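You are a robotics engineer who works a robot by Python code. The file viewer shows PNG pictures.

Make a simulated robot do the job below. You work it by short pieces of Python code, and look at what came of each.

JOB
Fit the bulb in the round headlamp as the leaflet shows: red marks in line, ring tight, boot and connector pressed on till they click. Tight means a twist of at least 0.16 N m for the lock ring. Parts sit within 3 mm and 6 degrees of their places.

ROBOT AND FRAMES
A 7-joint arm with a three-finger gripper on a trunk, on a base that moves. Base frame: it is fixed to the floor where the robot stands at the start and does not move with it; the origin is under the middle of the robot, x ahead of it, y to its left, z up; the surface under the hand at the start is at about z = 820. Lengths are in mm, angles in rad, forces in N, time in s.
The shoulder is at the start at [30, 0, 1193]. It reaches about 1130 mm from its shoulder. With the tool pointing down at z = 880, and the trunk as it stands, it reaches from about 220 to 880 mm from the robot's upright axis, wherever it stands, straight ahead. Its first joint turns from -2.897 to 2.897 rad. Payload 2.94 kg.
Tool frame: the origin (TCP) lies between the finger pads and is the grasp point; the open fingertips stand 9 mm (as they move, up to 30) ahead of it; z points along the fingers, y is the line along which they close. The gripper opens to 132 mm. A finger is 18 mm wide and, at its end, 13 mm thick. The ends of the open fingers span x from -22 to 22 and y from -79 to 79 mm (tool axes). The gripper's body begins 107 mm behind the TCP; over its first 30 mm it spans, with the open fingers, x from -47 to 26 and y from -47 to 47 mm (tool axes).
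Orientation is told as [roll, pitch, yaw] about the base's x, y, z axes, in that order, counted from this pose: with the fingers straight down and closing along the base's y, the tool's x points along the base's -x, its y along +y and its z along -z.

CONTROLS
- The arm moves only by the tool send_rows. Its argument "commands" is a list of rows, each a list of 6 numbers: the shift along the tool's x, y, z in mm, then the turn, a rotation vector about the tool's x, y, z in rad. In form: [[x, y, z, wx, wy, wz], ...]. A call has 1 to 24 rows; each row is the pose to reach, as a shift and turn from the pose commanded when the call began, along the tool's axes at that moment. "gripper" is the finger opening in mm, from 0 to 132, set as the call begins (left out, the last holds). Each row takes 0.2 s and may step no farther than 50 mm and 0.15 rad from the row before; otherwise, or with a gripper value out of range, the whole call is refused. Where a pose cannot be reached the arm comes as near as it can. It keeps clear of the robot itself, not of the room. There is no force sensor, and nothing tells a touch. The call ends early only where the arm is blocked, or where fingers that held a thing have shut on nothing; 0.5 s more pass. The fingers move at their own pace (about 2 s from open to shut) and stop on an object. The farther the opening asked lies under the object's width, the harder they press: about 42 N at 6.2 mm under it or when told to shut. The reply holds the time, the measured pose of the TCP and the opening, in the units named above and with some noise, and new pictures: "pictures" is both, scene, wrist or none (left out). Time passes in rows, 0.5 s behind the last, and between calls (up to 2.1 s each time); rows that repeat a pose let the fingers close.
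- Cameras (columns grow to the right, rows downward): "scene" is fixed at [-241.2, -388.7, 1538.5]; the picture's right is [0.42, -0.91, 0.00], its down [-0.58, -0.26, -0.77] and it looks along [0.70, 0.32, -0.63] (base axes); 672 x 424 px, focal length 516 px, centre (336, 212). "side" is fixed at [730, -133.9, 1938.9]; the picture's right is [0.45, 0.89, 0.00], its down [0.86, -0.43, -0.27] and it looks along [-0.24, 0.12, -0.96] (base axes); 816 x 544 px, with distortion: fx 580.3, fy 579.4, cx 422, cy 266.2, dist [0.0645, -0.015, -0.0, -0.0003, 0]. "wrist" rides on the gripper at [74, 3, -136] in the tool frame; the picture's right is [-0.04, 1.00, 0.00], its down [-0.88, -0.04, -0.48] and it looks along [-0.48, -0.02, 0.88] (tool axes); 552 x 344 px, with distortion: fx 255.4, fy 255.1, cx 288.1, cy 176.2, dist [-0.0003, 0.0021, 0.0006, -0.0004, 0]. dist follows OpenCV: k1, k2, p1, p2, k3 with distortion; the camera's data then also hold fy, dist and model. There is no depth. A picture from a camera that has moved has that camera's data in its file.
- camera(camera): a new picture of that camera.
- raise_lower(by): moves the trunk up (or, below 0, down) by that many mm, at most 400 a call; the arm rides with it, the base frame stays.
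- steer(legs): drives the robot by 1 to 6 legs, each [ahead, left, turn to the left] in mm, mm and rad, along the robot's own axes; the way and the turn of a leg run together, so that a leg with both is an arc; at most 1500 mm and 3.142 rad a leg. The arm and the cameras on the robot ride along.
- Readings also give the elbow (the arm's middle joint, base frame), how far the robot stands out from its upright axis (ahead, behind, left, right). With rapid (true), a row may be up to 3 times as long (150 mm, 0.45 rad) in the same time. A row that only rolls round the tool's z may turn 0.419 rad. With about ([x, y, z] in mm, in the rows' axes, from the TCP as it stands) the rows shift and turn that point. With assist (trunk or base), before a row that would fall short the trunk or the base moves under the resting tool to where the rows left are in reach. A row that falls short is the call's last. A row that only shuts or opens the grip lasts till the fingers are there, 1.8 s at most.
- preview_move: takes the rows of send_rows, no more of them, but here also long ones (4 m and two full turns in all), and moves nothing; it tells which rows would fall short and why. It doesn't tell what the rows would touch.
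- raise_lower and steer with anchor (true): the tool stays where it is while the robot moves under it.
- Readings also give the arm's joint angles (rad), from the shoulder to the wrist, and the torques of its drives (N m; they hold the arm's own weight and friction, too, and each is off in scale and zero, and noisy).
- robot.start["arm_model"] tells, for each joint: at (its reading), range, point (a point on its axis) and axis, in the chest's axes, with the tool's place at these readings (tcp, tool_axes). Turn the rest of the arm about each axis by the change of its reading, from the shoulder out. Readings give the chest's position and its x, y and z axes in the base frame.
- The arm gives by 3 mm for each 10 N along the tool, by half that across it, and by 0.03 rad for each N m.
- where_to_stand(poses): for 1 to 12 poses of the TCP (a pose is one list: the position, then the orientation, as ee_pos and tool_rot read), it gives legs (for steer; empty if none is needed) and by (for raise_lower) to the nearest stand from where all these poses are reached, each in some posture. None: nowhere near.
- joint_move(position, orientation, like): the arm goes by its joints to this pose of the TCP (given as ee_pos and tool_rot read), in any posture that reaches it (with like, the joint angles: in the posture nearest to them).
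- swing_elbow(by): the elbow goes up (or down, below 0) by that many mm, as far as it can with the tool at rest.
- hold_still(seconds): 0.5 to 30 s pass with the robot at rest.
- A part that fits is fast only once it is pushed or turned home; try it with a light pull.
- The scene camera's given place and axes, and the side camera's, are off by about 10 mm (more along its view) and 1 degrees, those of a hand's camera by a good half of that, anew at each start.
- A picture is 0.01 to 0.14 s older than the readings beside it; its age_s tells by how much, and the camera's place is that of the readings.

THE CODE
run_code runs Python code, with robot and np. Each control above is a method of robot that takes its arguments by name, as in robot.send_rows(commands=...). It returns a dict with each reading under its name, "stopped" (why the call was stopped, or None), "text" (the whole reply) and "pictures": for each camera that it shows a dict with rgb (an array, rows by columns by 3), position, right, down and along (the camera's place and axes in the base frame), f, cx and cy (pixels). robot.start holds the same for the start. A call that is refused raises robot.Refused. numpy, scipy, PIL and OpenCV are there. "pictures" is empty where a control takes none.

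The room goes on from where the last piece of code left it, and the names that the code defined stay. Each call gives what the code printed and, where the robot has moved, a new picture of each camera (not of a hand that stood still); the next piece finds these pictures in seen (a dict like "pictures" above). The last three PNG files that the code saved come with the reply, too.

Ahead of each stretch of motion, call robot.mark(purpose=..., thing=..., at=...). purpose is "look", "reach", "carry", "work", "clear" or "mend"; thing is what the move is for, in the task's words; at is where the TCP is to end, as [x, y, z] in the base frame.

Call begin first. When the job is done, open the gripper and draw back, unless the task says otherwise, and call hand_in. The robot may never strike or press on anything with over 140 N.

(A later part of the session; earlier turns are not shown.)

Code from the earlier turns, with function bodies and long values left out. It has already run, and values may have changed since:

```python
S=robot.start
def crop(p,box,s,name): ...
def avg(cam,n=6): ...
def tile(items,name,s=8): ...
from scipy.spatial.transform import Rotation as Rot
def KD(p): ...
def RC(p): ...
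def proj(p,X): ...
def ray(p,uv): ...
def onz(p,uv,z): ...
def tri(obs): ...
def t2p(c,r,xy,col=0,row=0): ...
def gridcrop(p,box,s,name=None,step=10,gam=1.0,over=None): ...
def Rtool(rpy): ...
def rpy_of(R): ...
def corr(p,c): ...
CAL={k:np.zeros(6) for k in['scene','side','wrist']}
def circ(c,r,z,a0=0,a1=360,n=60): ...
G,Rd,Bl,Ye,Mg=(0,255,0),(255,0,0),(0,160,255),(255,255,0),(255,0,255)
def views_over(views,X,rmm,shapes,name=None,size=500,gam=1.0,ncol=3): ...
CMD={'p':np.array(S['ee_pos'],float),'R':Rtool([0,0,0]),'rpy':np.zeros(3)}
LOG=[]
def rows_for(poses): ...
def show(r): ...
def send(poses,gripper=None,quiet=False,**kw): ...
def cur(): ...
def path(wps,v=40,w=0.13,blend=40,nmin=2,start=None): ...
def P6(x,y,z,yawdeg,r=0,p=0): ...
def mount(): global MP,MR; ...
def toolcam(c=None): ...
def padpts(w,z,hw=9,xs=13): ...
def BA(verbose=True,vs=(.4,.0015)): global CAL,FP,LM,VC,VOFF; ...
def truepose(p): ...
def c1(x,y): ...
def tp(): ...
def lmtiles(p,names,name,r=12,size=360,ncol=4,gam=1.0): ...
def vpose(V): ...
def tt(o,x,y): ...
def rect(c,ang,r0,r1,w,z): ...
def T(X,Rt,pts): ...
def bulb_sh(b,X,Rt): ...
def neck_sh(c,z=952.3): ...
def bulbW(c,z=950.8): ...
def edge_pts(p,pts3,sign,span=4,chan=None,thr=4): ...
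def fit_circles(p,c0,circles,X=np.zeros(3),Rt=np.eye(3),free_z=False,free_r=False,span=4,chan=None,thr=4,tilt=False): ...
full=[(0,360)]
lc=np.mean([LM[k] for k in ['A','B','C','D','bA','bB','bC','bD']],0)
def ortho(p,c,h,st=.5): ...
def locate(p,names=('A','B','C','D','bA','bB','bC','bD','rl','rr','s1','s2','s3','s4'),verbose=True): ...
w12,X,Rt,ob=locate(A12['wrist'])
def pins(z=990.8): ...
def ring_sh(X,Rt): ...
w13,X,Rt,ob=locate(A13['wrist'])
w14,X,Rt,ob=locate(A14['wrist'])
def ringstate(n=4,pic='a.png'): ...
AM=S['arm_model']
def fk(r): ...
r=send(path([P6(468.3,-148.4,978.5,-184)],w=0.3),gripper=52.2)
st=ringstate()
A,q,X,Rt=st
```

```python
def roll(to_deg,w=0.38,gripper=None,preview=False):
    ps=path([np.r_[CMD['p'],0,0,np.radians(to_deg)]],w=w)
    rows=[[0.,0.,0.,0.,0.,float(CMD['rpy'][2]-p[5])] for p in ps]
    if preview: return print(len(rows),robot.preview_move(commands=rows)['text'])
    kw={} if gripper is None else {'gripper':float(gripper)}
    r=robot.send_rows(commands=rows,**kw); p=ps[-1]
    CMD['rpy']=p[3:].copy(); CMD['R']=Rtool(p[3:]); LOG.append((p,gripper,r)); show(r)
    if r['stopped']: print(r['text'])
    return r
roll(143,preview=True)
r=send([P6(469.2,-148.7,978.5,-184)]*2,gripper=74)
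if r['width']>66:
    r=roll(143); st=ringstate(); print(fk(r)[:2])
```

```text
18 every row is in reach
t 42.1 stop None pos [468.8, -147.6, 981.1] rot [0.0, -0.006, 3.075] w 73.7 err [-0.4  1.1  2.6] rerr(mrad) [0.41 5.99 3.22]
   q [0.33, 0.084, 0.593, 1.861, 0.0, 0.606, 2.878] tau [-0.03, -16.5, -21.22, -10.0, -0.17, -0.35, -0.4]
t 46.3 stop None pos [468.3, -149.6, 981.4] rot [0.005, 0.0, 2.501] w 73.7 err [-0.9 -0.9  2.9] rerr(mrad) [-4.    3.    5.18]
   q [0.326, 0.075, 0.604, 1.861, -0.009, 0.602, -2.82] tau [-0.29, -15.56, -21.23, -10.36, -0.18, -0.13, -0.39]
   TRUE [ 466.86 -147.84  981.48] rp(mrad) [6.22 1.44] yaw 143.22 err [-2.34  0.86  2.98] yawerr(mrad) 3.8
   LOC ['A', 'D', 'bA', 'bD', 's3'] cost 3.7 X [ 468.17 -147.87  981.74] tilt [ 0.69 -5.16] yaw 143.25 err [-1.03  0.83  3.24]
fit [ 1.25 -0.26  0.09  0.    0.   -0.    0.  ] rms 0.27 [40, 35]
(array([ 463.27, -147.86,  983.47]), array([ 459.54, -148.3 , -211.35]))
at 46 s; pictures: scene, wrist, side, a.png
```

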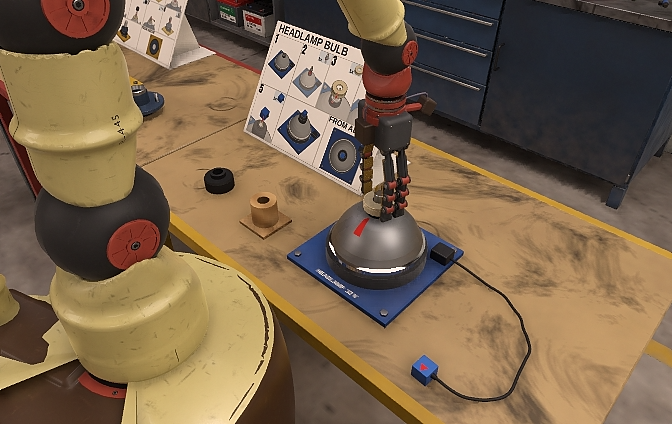

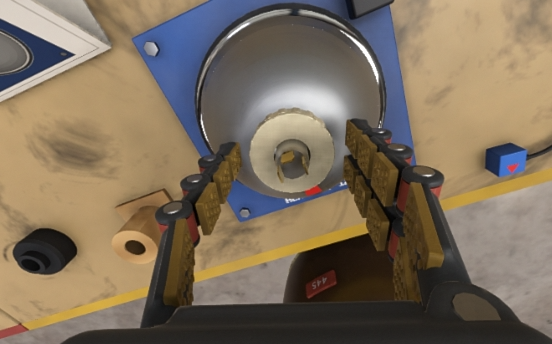

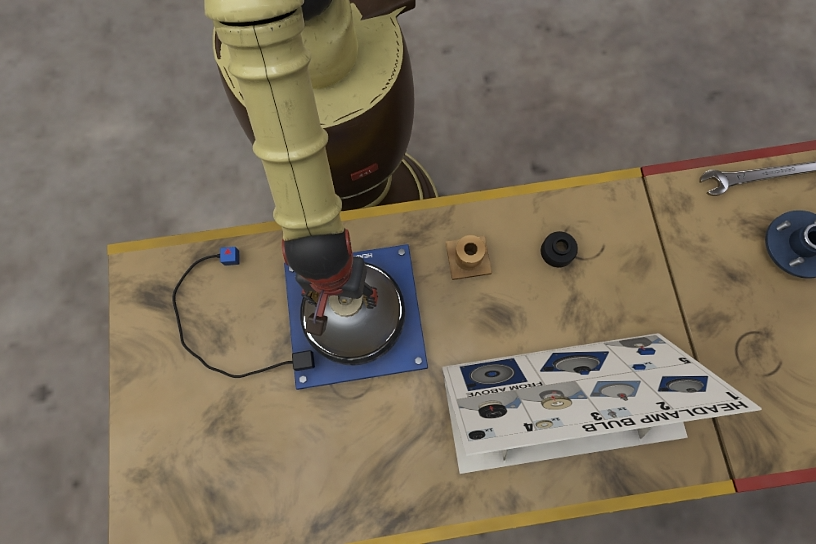

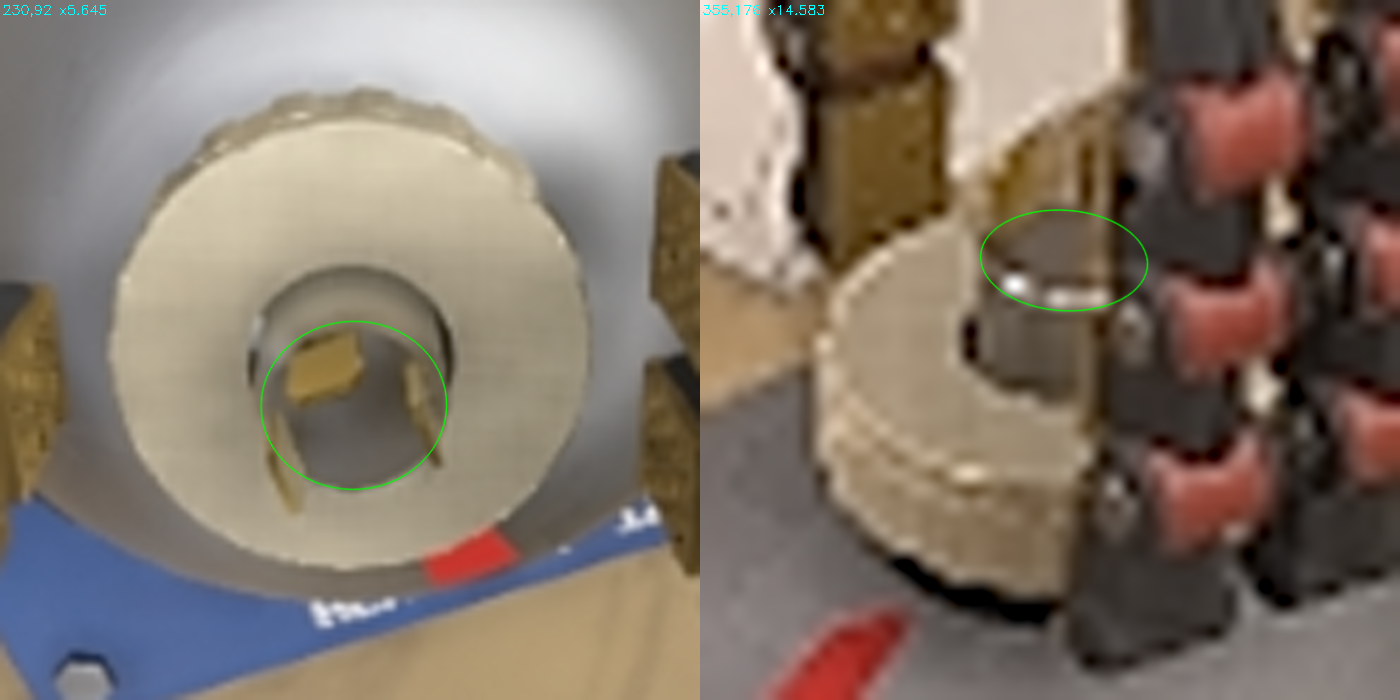

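```python
r=send([P6(470.0,-149.1,978.3,143)]*4,gripper=53)
def ringz():
    A=avg('wrist',3); tc=dict(toolcam(),rgb=A['rgb'])
    xr=fit_circles(tc,[0.3,0],[(28.85,17.6,-1,[(-40,40),(140,220)]),(12.2,17.6,1,[(-70,70)])],free_z=True,span=3,thr=2)
    r=LOG[-1][2]; z=np.mean([r['ee_pos'][2],truepose(A)[0][2],fk(r)[0][2]-2.2]); print('   ring top',round(z-17.6-xr[2],2))
    return A
RP=[ringz()]
for a in (34,-75,-184):
    r=roll(a,w=0.33); RP.append(ringz())
    if r['stopped'] or r['joint torques'][6]>-0.2: break
tile([(p,(293,150),50) for p in RP],'a.png')
```

```text
t 48.1 stop None pos [469.1, -149.0, 980.9] rot [0.002, -0.001, 2.494] w 56.8 err [-0.9  0.1  2.6] rerr(mrad) [-0.99  2.   -1.82]
   q [0.33, 0.077, 0.604, 1.859, 0.002, 0.599, -2.826] tau [0.59, -16.29, -22.11, -11.25, -0.5, -0.3, -0.42]
fit [ 0.03  0.05 -0.93  0.   -0.   -0.    0.  ] rms 0.26 [40, 35]
   ring top 964.0
t 50.1 stop None pos [467.6, -149.1, 979.9] rot [0.001, 0.001, 0.595] w 56.8 err [-2.4  0.   1.6] rerr(mrad) [0.27 1.39 1.59]
   q [0.332, 0.077, 0.607, 1.855, 0.002, 0.6, -0.927] tau [0.63, -17.44, -22.64, -11.75, -0.23, -0.76, -0.34]
fit [-0.08  0.   -0.73  0.   -0.    0.   -0.  ] rms 0.4 [40, 35]
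   ring top 963.53
t 52.0 stop None pos [468.2, -148.3, 979.1] rot [-0.001, 0.005, -1.307] w 56.8 err [-1.8  0.8  0.8] rerr(mrad) [4.57 2.26 2.  ]
   q [0.333, 0.079, 0.609, 1.85, 0.01, 0.604, 0.965] tau [1.07, -18.12, -24.54, -13.45, -0.53, -1.08, -0.46]
fit [-0.08  0.17 -0.85  0.    0.    0.   -0.  ] rms 0.48 [40, 35]
   ring top 962.41
t 54.1 stop None pos [468.8, -148.7, 977.9] rot [-0.001, -0.004, 3.068] w 56.8 err [-1.2  0.4 -0.4] rerr(mrad) [ 1.28  3.92 -3.78]
   q [0.332, 0.077, 0.613, 1.85, 0.005, 0.602, 2.88] tau [0.64, -19.91, -25.21, -13.37, -0.59, -0.89, -0.44]
fit [-0.3  -0.04 -0.6   0.   -0.    0.   -0.  ] rms 0.27 [40, 35]
   ring top 961.17
at 54 s; pictures: scene, wrist, side, a.png
```

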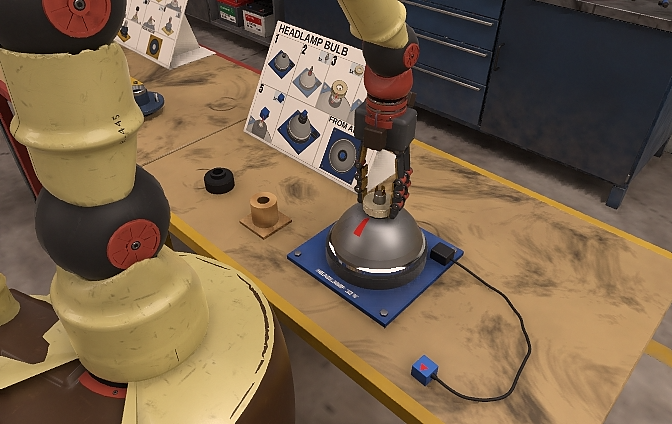

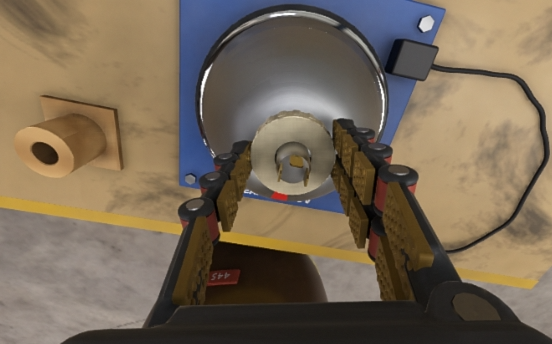

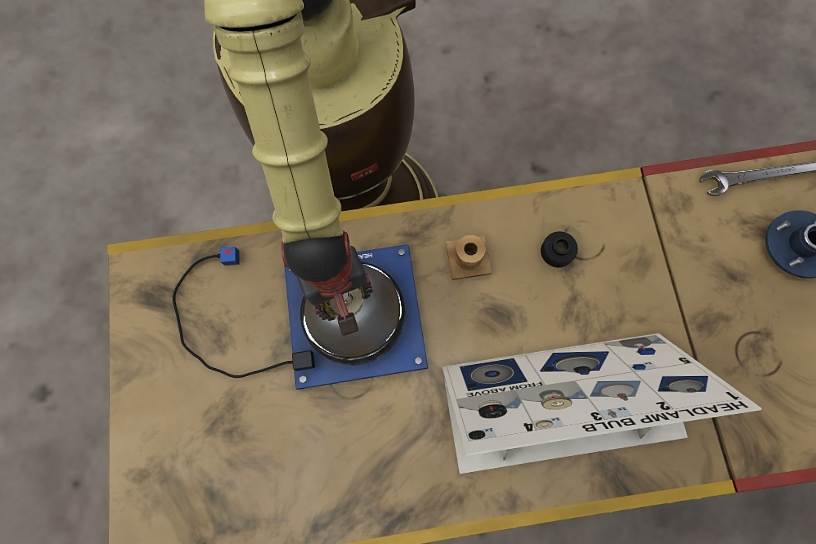

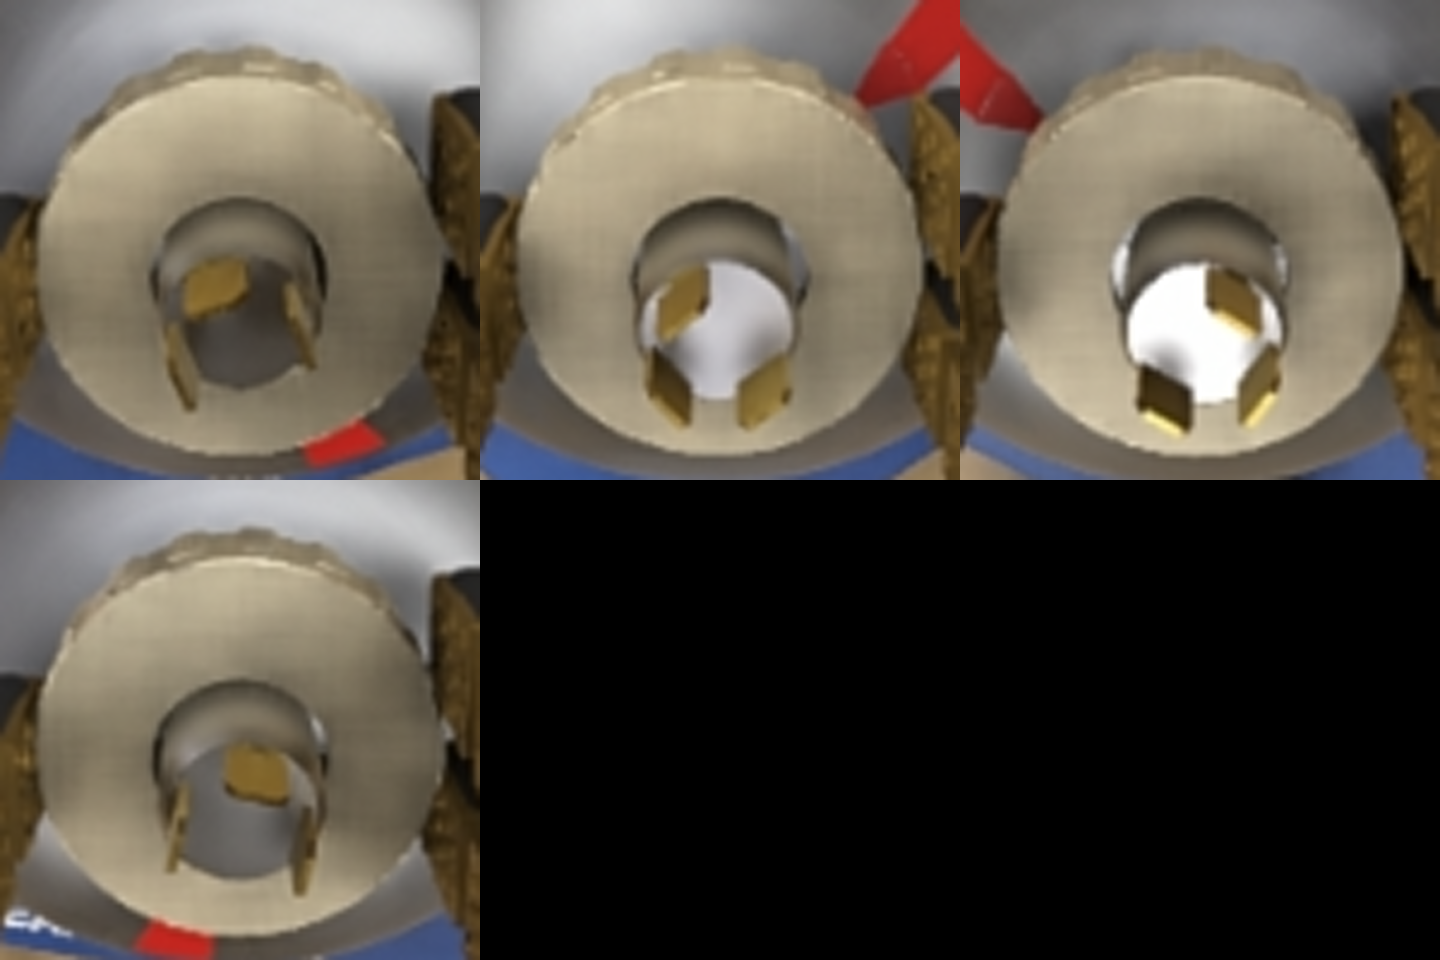

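```python
r=send([P6(469.6,-148.9,975.3,-184)]*2,gripper=74)
assert r['width']>66
r=roll(143)
r=send([cur()]*4,gripper=53)
RP=[ringz()]
for a in (61,-21,-103,-184):
    r=roll(a,w=0.33); RP.append(ringz())
    if r['stopped'] or r['joint torques'][6]>-0.25: break
tile([(p,(293,150),50) for p in RP],'a.png')
```

```text
t 55.0 stop None pos [468.7, -148.5, 977.5] rot [-0.001, -0.004, 3.07] w 73.9 err [-0.9  0.4  2.2] rerr(mrad) [ 1.28  3.92 -1.78]
   q [0.33, 0.08, 0.613, 1.848, 0.003, 0.602, 2.882] tau [-0.21, -16.27, -21.28, -9.95, -0.21, -0.29, -0.42]
t 59.8 stop None pos [469.1, -149.0, 977.2] rot [0.001, -0.006, 2.495] w 73.9 err [-0.5 -0.1  1.9] rerr(mrad) [ 2.81  5.39 -0.82]
   q [0.332, 0.077, 0.62, 1.843, 0.003, 0.602, -2.831] tau [0.02, -15.89, -21.34, -10.52, -0.14, -0.22, -0.42]
t 62.0 stop None pos [468.8, -148.6, 976.7] rot [0.0, -0.001, 2.495] w 56.3 err [-0.8  0.3  1.4] rerr(mrad) [ 0.6   0.8  -0.82]
   q [0.33, 0.075, 0.621, 1.847, 0.002, 0.597, -2.826] tau [-0.26, -16.77, -21.32, -9.52, -0.06, 0.15, -0.46]
fit [-0.51 -0.01 -2.17 -0.   -0.   -0.    0.  ] rms 0.2 [40, 35]
   ring top 961.31
t 63.8 stop None pos [467.1, -149.3, 976.9] rot [0.003, 0.003, 1.065] w 55.7 err [-2.5 -0.4  1.6] rerr(mrad) [-1.17  4.08  0.34]
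   q [0.328, 0.073, 0.623, 1.847, -0.002, 0.595, -1.391] tau [-1.87, -18.74, -24.43, -12.48, 0.18, -0.31, -0.36]
fit [-0.32 -0.13 -2.09 -0.   -0.    0.   -0.  ] rms 0.17 [40, 35]
   ring top 961.07
t 65.9 stop None pos [469.4, -149.6, 977.4] rot [0.002, 0.004, -0.354] w 56.2 err [-0.2 -0.7  2.1] rerr(mrad) [ 3.28  3.04 12.52]
   q [0.332, 0.073, 0.623, 1.843, 0.003, 0.602, 0.019] tau [-0.08, -16.99, -21.64, -10.3, 0.54, -0.21, -0.04]
fit [ 0.66  0.17  0.16  0.   -0.    0.   -0.  ] rms 0.53 [40, 35]
   ring top 960.1
at 66 s; pictures: scene, wrist, side, a.png
```

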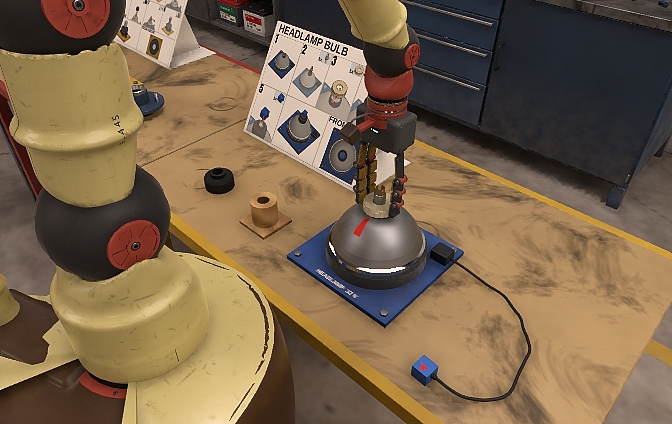

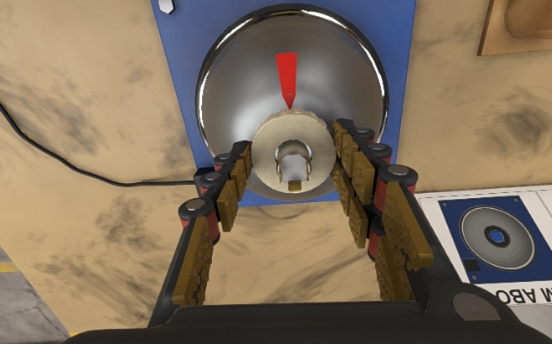

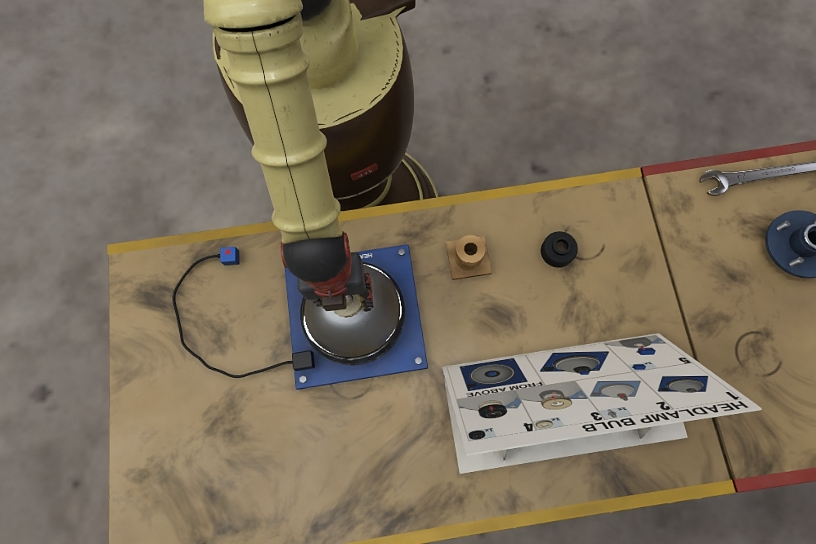

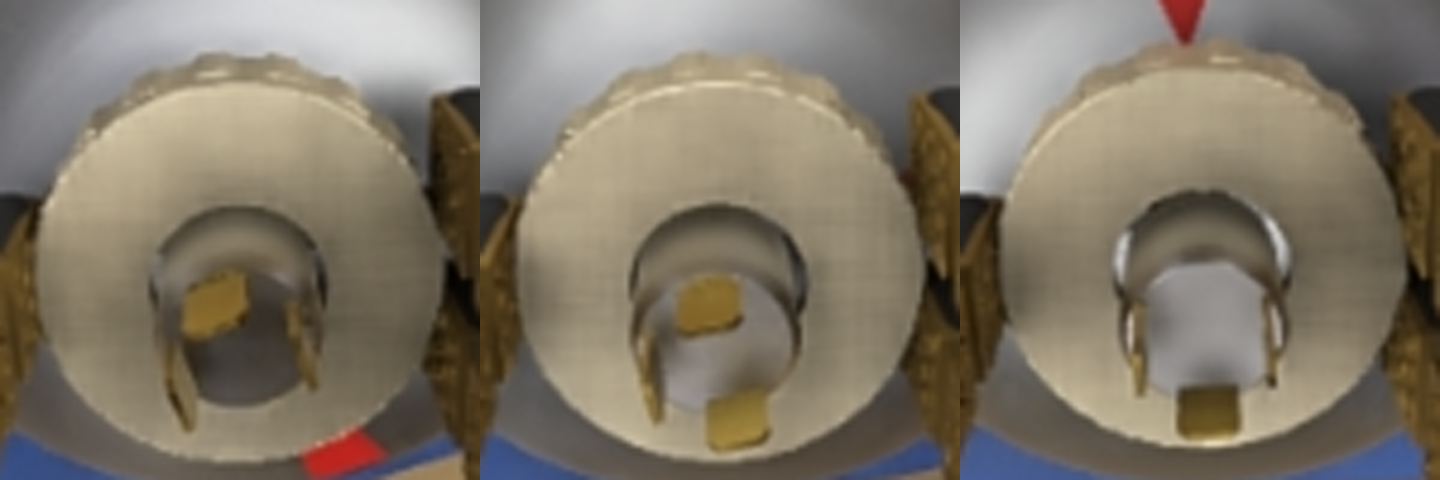

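```python
robot.mark(purpose='clear',thing='lock ring',at=[470,-148.5,1050])
r=send([cur()]*2,gripper=92)
assert r['width']>66
BT=LM['boot'].copy()
ps=path([P6(469.6,-148.9,1075,-21),P6(BT[0],BT[1],1050,-18),P6(BT[0]+.5,BT[1],925,-18)],v=42,blend=55)
print(len(ps)); print(robot.preview_move(commands=rows_for(ps+[P6(BT[0],BT[1],853,-18)]))['text'])
robot.mark(purpose='reach',thing='boot',at=[float(BT[0]),float(BT[1]),857])
r=send(ps); tp()
A20={c:avg(c,6) for c in ['scene','wrist','side']}
w20=corr(A20['wrist'],CAL['wrist'])
V=[dict(VC['sd'],rgb=A20['side']['rgb']),dict(VC['sc'],rgb=A20['scene']['rgb'])]
views_over(V,[lc[0],lc[1],962],42,[(circ(lc,28.85,960),G),(circ(lc,12.2,960),G)]+pins(),'a.png',size=700,ncol=2,gam=0.8)
def boot_sh(c,zt): return [(circ(c,11.5,zt),G),(circ(c,17,zt),G),(circ(c,32,zt-9),Mg),(circ(c,33,zt-38),Bl)]
views_over([w20,VC['sc'],VC['w11'],VC['w0']],BT-[0,0,15],50,boot_sh(BT,858.8),'b.png',size=600,ncol=2,gam=.5);
```

```text
t 66.8 stop None pos [469.1, -149.2, 977.9] rot [0.001, 0.004, -0.364] w 91.8 err [-0.5 -0.3  2.6] rerr(mrad) [2.36 3.38 2.52]
   q [0.332, 0.073, 0.621, 1.843, 0.005, 0.604, 0.028] tau [-0.19, -16.2, -21.36, -10.25, -0.09, -0.19, -0.41]
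17
every row is in reach
t 71.3 stop None pos [537.9, 270.5, 924.9] rot [0.001, 0.001, -0.317] w 91.8 err [ 0.45 -0.45 -0.1 ] rerr(mrad) [ 1.26  0.64 -2.84]
   q [-0.487, 0.37, 0.578, 1.546, 0.003, 0.644, 0.801] tau [-0.17, -22.19, -23.58, -10.86, -0.02, -0.37, -0.42]
   TRUE [537.8  269.93 925.67] rp(mrad) [-0.65  3.12] yaw -18.16 err [ 0.35 -1.02  0.67] yawerr(mrad) -2.7
at 71 s; pictures: scene, wrist, side, a.png, b.png
```

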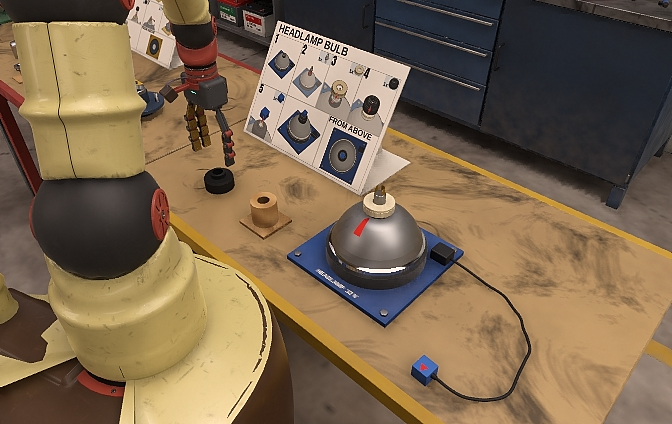

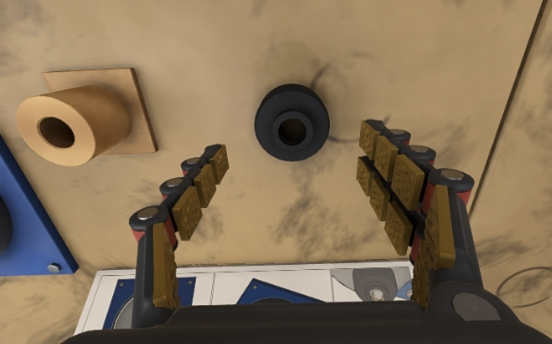

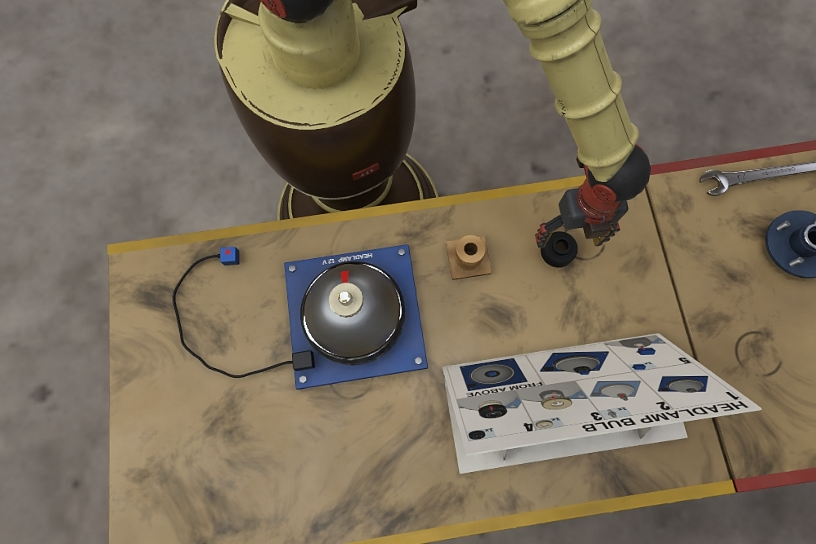

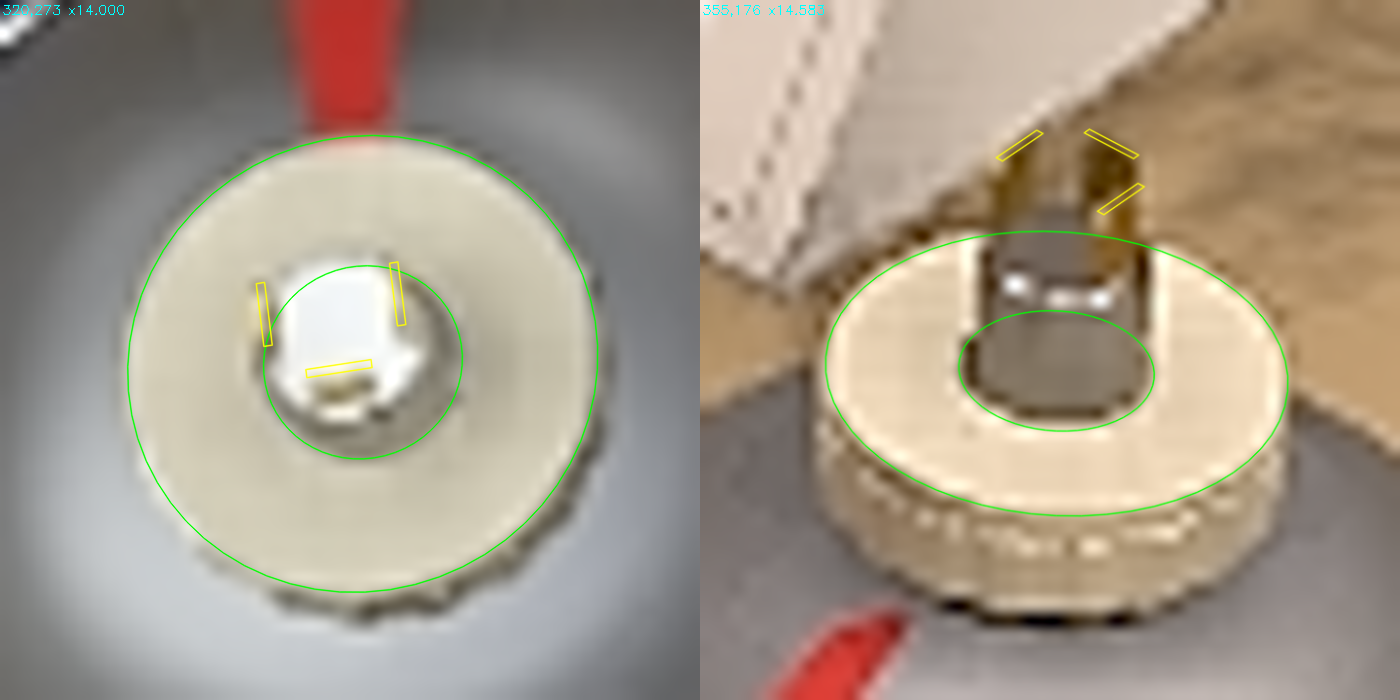

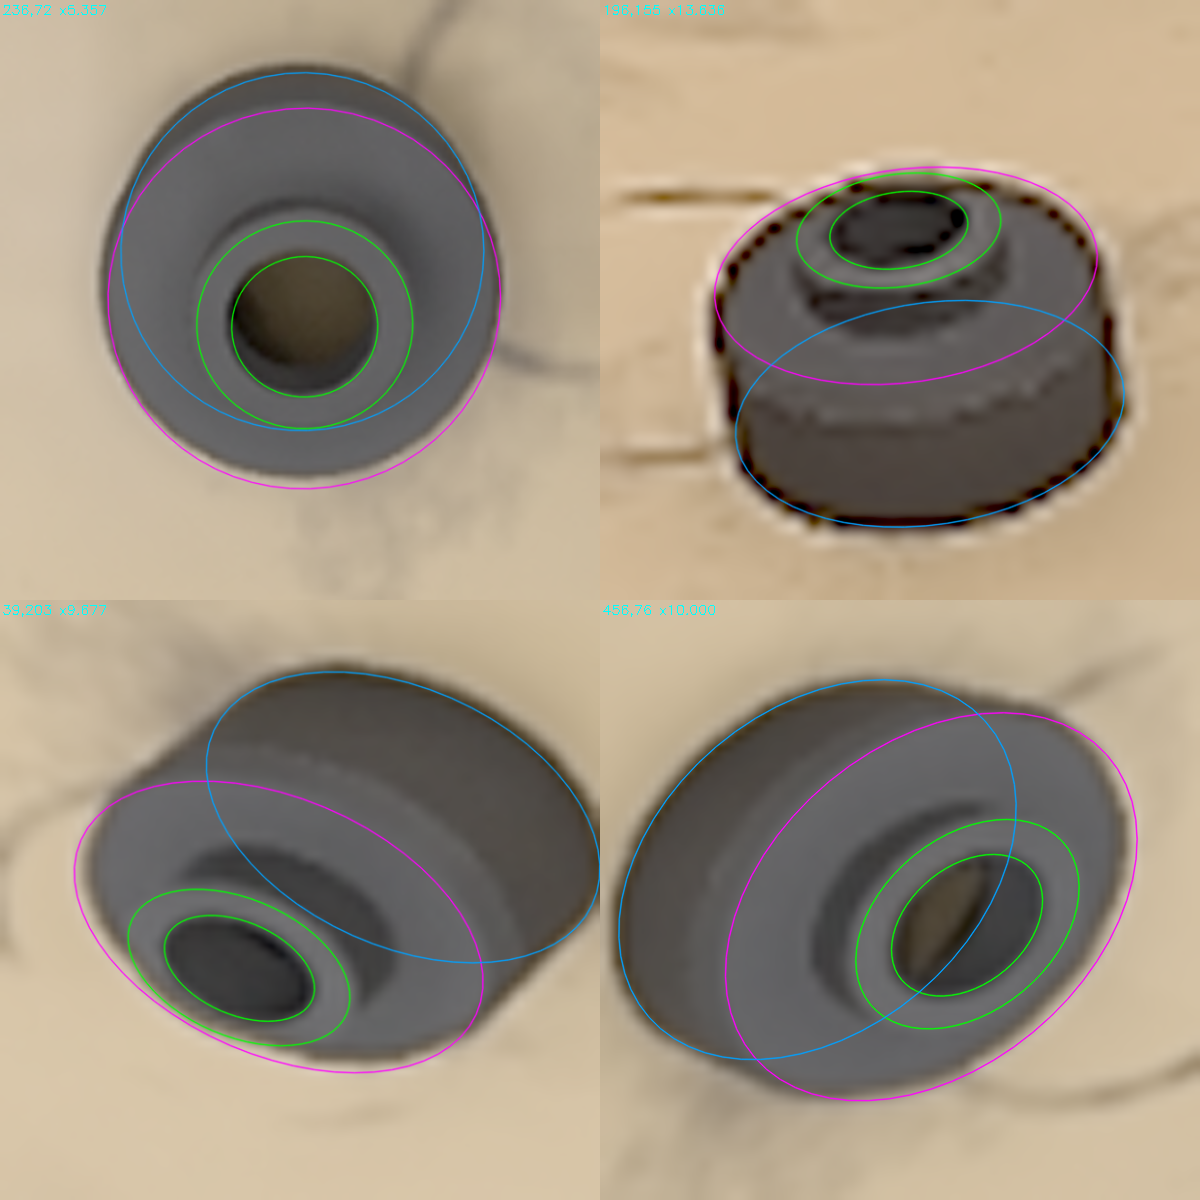

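```python
def boot_sh(c,zt): return [(circ(c,11.7,zt),G),(circ(c,17,zt),G),(circ(c,33.5,zt-16.5),Mg),(circ(c,33.5,zt-38.3),Bl)]
def bootfit(p,c0,span=5):
    y=np.degrees(CMD['rpy'][2])+180
    return fit_circles(p,c0,[(11.7,858.5,1,[(y+100,y+260)]),(33.5,820.2,1,[(y-35,y+35)]),(33.5,842,1,[(y+70,y+95),(y-95,y-70)])],span=span,thr=1.5)
x=bootfit(w20,BT); X,Rt=vpose(w20); e=x[:2]-X[:2]; print(e)
r=send(path([P6(CMD['p'][0]+e[0],CMD['p'][1]+e[1],882,-18)],v=22)); tp()
A21=avg('wrist',5); w21=corr(A21,CAL['wrist'])
x2=bootfit(w21,x); X,Rt=vpose(w21); e=x2[:2]-X[:2]; print(e)
views_over([w21],BT-[0,0,15],55,boot_sh(x2,858.5),'b.png',size=700,ncol=1,gam=.5);
```

```text
fit [536.24 270.64   0.     0.    -0.     0.     0.     0.  ] rms 0.39 [40, 17, 12]
[-1.55  0.72]
t 73.3 stop None pos [535.3, 272.9, 882.5] rot [0.001, 0.001, -0.317] w 91.8 err [-0.6   1.24  0.5 ] rerr(mrad) [ 1.26  0.64 -2.84]
   q [-0.494, 0.431, 0.609, 1.524, 0.003, 0.574, 0.808] tau [-0.13, -22.9, -23.29, -10.13, -0.05, -0.29, -0.45]
   TRUE [535.01 272.34 882.68] rp(mrad) [0.28 3.  ] yaw -18.25 err [-0.88  0.67  0.68] yawerr(mrad) -4.3
fit [536.22 270.54   0.     0.    -0.     0.     0.     0.  ] rms 0.64 [40, 17, 12]
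[ 1.2 -1.8]
at 73 s; pictures: scene, wrist, side, b.png
```

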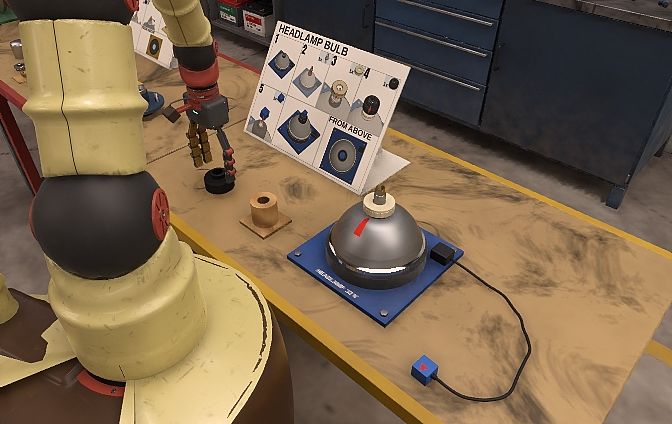

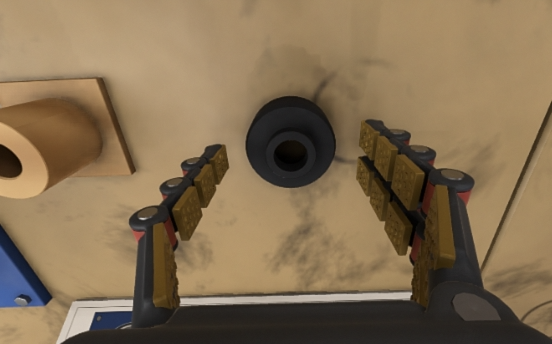

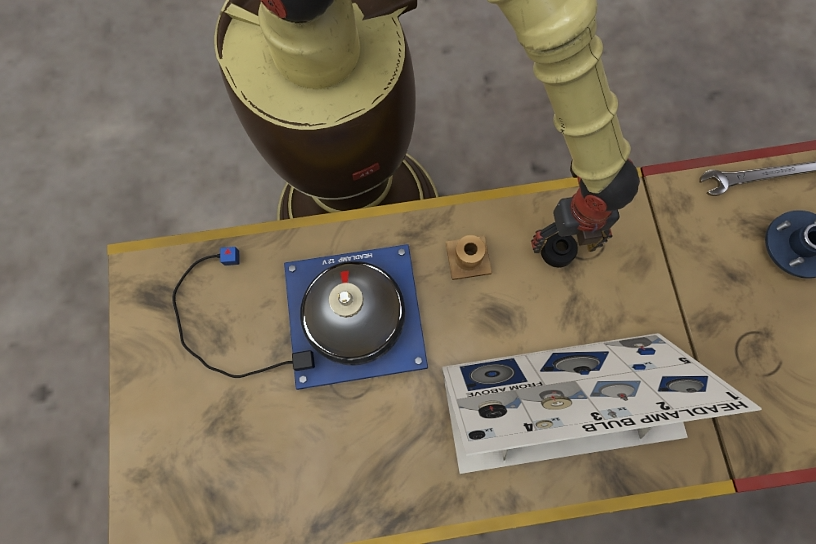

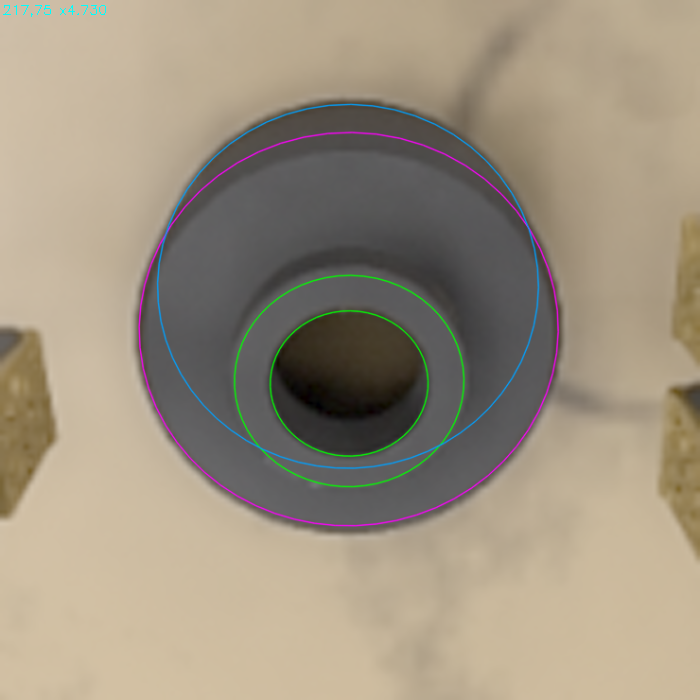

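```python
r=send(path([P6(536.8,270.0,852.3,-18)],v=14)); tp()
A22=avg('wrist',5); w22=corr(A22,CAL['wrist'])
x3=bootfit(w22,x2); X,Rt=vpose(w22); e=x3[:2]-X[:2]; print(e)
if np.linalg.norm(e)<2.5 and abs(r['ee_pos'][2]-853)<2.5:
    r=send([cur()]*4,gripper=59); tp()
A23=avg('wrist',5); tc=dict(toolcam(),rgb=A23['rgb'])
def bootfit_t(rgb,z0=-5.5):
    tc=dict(toolcam(),rgb=rgb)
    x=fit_circles(tc,[0,0],[(11.7,z0,1,full),(34,z0+38.3,1,[(-35,35)])],span=4,thr=1.0,free_z=True)
    return tc,x,z0+x[2]
def boot_t(c,z): return [(circ(c,11.7,z),G),(circ(c,17,z),G),(circ(c,34,z+16.5),Mg),(circ(c,34,z+38.3),Bl)]
tc,xb,zb=bootfit_t(A23['rgb'])
views_over([tc],[0,0,10],55,boot_t(xb,zb),'b.png',size=800,ncol=1,gam=.5);
```

```text
t 75.5 stop None pos [535.6, 270.0, 853.1] rot [0.001, 0.001, -0.317] w 91.8 err [-1.2  0.   0.8] rerr(mrad) [ 1.26  0.64 -2.84]
   q [-0.487, 0.476, 0.628, 1.503, 0.003, 0.531, 0.801] tau [0.5, -23.06, -23.17, -9.9, -0.16, -0.21, -0.44]
   TRUE [536.36 269.58 853.83] rp(mrad) [-0.95  2.28] yaw -18.22 err [-0.44 -0.42  1.53] yawerr(mrad) -3.8
fit [537.04 270.63   0.     0.    -0.     0.     0.     0.  ] rms 0.86 [40, 17, 12]
[0.68 1.05]
t 77.2 stop None pos [535.8, 268.5, 853.2] rot [-0.001, 0.002, -0.317] w 66.7 err [-1.  -1.5  0.9] rerr(mrad) [-0.33  2.21 -2.84]
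   q [-0.487, 0.476, 0.627, 1.501, 0.003, 0.534, 0.801] tau [-0.37, -23.21, -23.46, -9.69, -0.2, -0.21, -0.39]
   TRUE [538.2  268.75 853.94] rp(mrad) [-1.22  5.02] yaw -18.22 err [ 1.4  -1.25  1.64] yawerr(mrad) -3.9
fit [ 2.15  0.22 -1.45  0.    0.    0.01 -0.  ] rms 0.42 [90, 17]
at 77 s; pictures: scene, wrist, side, b.png
```

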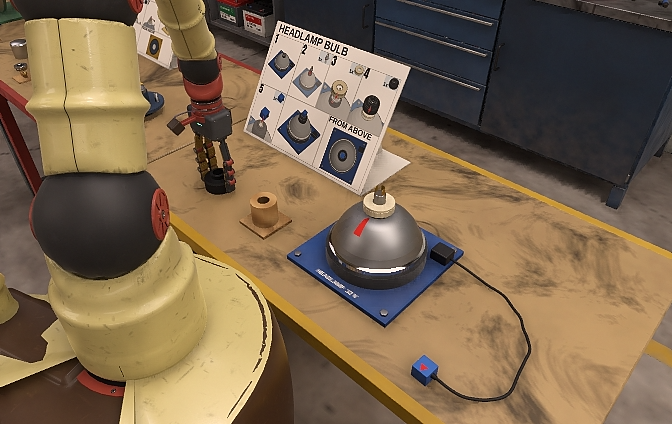

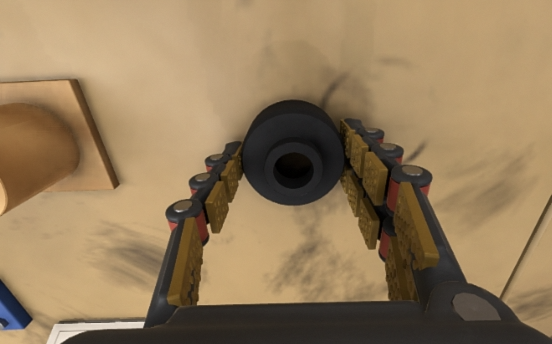

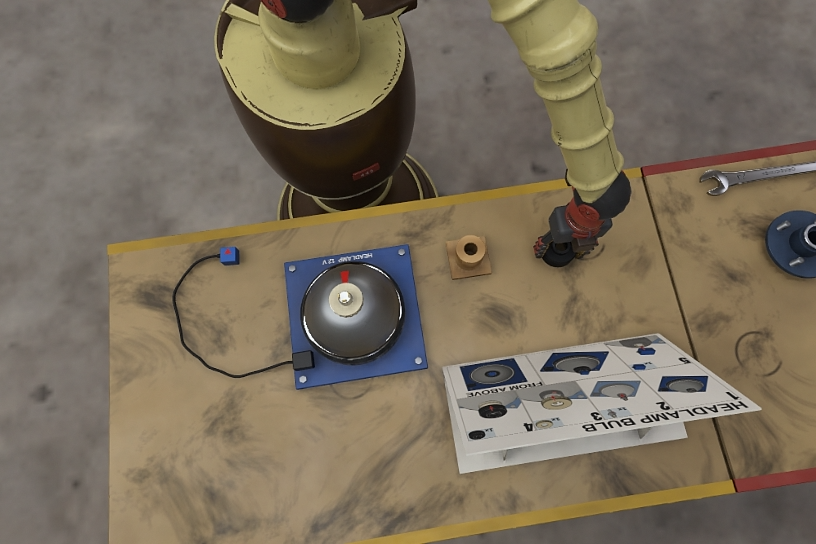

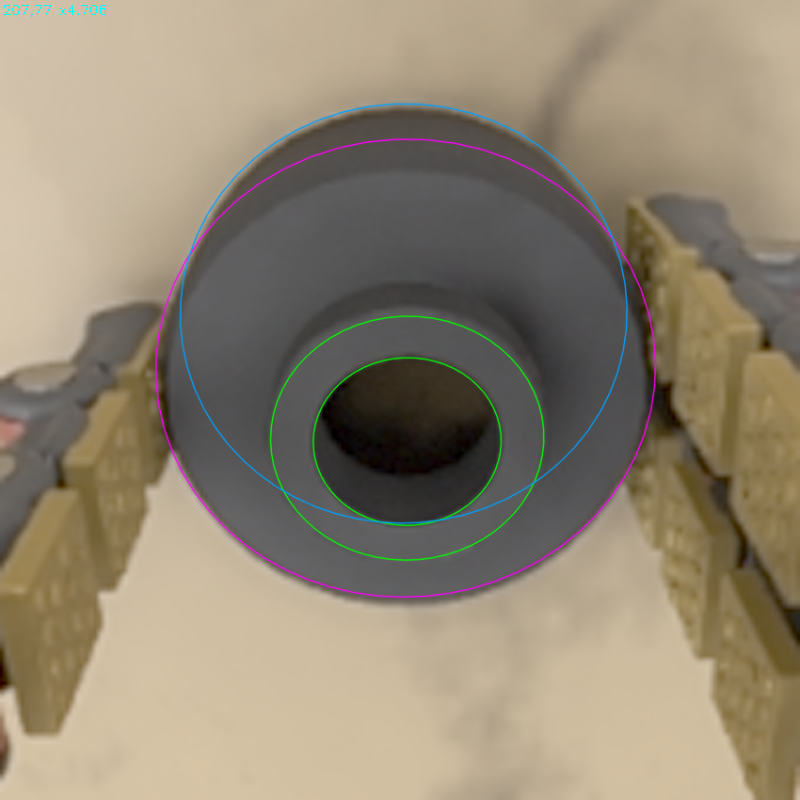

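```python
ps=path([P6(535,262,1062,-18),P6(470.6,-148.9,1072,-18),P6(470.6,-148.9,1034,-18)],v=40,blend=70)
print(len(ps))
robot.mark(purpose='carry',thing='boot',at=[470,-148.7,973])
r=send(ps); tp()
A24={c:avg(c,6) for c in ['scene','wrist','side']}
w24,X,Rt,ob=locate(A24['wrist'])
tc,xb,zb=bootfit_t(A24['wrist']['rgb'])
obs=[]
for p in (w20,w21,w22,VC['w11'],w12,w13,w14,VC['w0'],VC['sd']):
    x=fit_circles(p,[536.5,270.7],[(11.8,858,1,full)],span=2.5,thr=1,free_r=True); obs.append((p,proj(p,[x[0],x[1],858])[0]))
print(tri(obs))
V=[w24,dict(VC['sc'],rgb=A24['scene']['rgb']),dict(VC['sd'],rgb=A24['side']['rgb'])]
views_over(V,[lc[0],lc[1],1010],58,[(T(X,Rt,a),c) for a,c in boot_t([1,.2],-4.6)]+pins(),'a.png',size=600,ncol=3,gam=.6);
```

```text
18
t 82.0 stop None pos [471.1, -150.2, 1034.9] rot [0.001, 0.002, -0.317] w 66.7 err [ 0.5 -1.3  0.9] rerr(mrad) [ 1.57  1.59 -2.84]
   q [0.33, 0.002, 0.571, 1.841, 0.0, 0.728, -0.012] tau [0.28, -15.69, -21.33, -11.53, -0.02, -0.26, -0.43]
   TRUE [ 471.84 -148.61 1035.95] rp(mrad) [-0.21  3.38] yaw -18.24 err [1.24 0.29 1.95] yawerr(mrad) -4.3
   LOC ['rl', 'rr', 's3'] cost 1.2 X [ 471.46 -149.25 1035.81] tilt [-4.46 -0.35] yaw -18.16 err [ 0.86 -0.35  1.81]
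fit [ 1.24  0.24 -0.51 -0.    0.   -0.    0.  ] rms 0.54 [89, 17]
fit [536.36 270.63  -0.    -0.    -0.     0.21] rms 0.11 [90]
fit [536.33 270.51   0.    -0.    -0.     0.27] rms 0.12 [90]
fit [537.09 270.61   0.    -0.    -0.     0.34] rms 0.12 [90]
fit [536.76 273.2    0.    -0.     0.     0.3 ] rms 0.65 [90]
fit [536.98 274.06   0.    -0.     0.     0.36] rms 0.56 [90]
fit [537.05 274.69  -0.    -0.     0.     0.49] rms 0.68 [90]
fit [537.32 273.08  -0.    -0.     0.     0.24] rms 0.55 [90]
fit [537.24 271.72  -0.     0.    -0.     0.21] rms 0.07 [90]
fit [537.77 270.36  -0.    -0.     0.     1.26] rms 0.3 [85]
(array([536.78, 270.73, 859.41]), [array([0.3, 0.9]), array([0.5, 1.3]), array([0. , 0.6]), array([ 0.1, -0.1]), array([ 0.4, -0.3]), array([ 0.6, -0.4]), array([0.3, 0.2]), array([ 0.1, -0.1]), array([ 0.1, -0.7])])
at 82 s; pictures: scene, wrist, side, a.png
```

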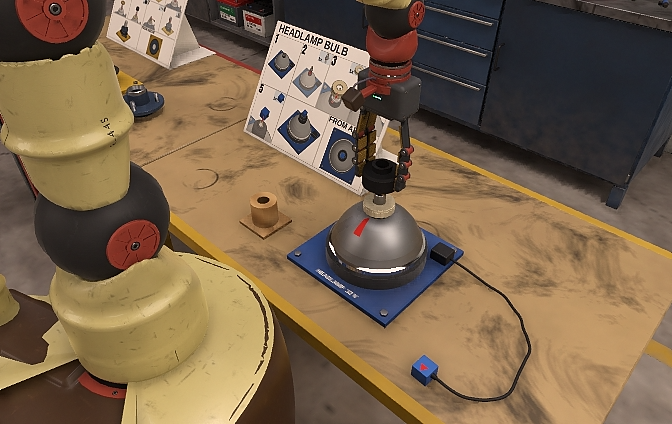

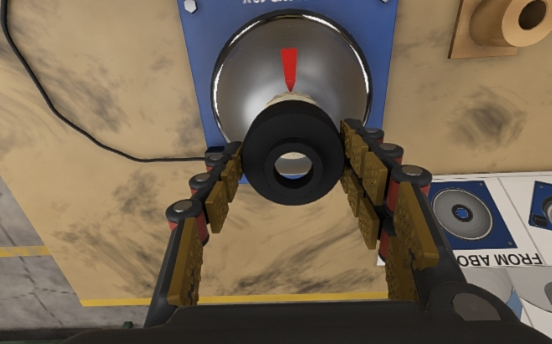

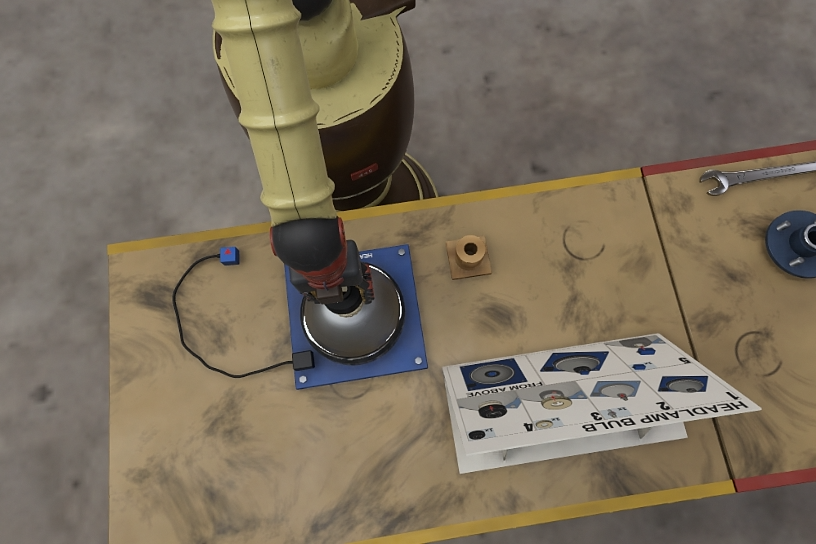

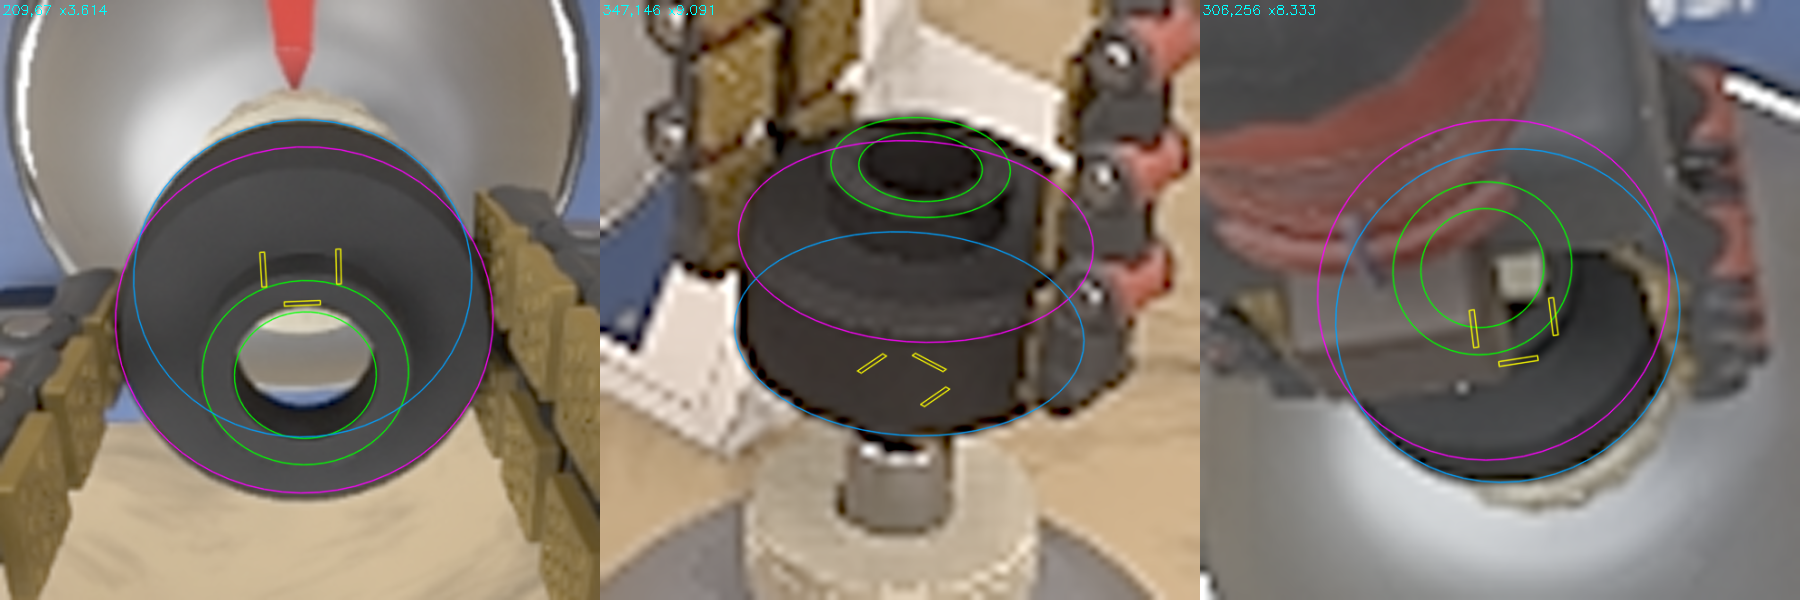

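```python
r=send(path([P6(469.9,-148.8,994.5,-18)],v=14)); tp()
def bootstate(name='a.png'):
    A={c:avg(c,6) for c in ['scene','wrist','side']}
    q,X,Rt,ob=locate(A['wrist'])
    tc=dict(toolcam(),rgb=A['wrist']['rgb'])
    x=fit_circles(tc,[1,.2],[(12.1,-4.6,1,[(100,260)]),(34,33.7,1,[(-35,35)]),(34.6,11.9,1,[(150,210)])],span=4,thr=1.0,free_z=True)
    print('boot-lamp',T(X,Rt,[1,.2,15])[0,:2]-lc[:2], 'fkz',fk(LOG[-1][2])[0][2]-2.2)
    V=[q,dict(VC['sc'],rgb=A['scene']['rgb'])]
    views_over(V,[lc[0],lc[1],X[2]-12],52,[(T(X,Rt,a),c) for a,c in boot_t([1,.2],-4.6)]+pins(),name,size=750,ncol=2,gam=.6)
    return A,q,X,Rt
B1=bootstate()
```

```text
t 83.5 stop None pos [469.1, -147.1, 996.8] rot [0.001, 0.002, -0.317] w 66.7 err [-0.8  1.7  2.3] rerr(mrad) [ 1.57  1.59 -2.84]
   q [0.326, 0.042, 0.614, 1.841, 0.002, 0.644, -0.009] tau [0.23, -15.39, -21.11, -11.07, -0.08, -0.3, -0.44]
   TRUE [ 470.43 -145.43  996.27] rp(mrad) [-1.07  3.2 ] yaw -18.25 err [0.53 3.37 1.77] yawerr(mrad) -4.3
   LOC ['rl', 'rr', 's3'] cost 1.9 X [ 469.81 -146.71  996.45] tilt [-3.98 -0.94] yaw -18.24 err [-0.09  2.09  1.95]
fit [ 1.24  0.22 -0.55  0.    0.   -0.   -0.    0.  ] rms 0.56 [40, 17, 15]
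boot-lamp [-0.59  2.44] fkz 997.5541065618135
at 83 s; pictures: scene, wrist, side, a.png
```

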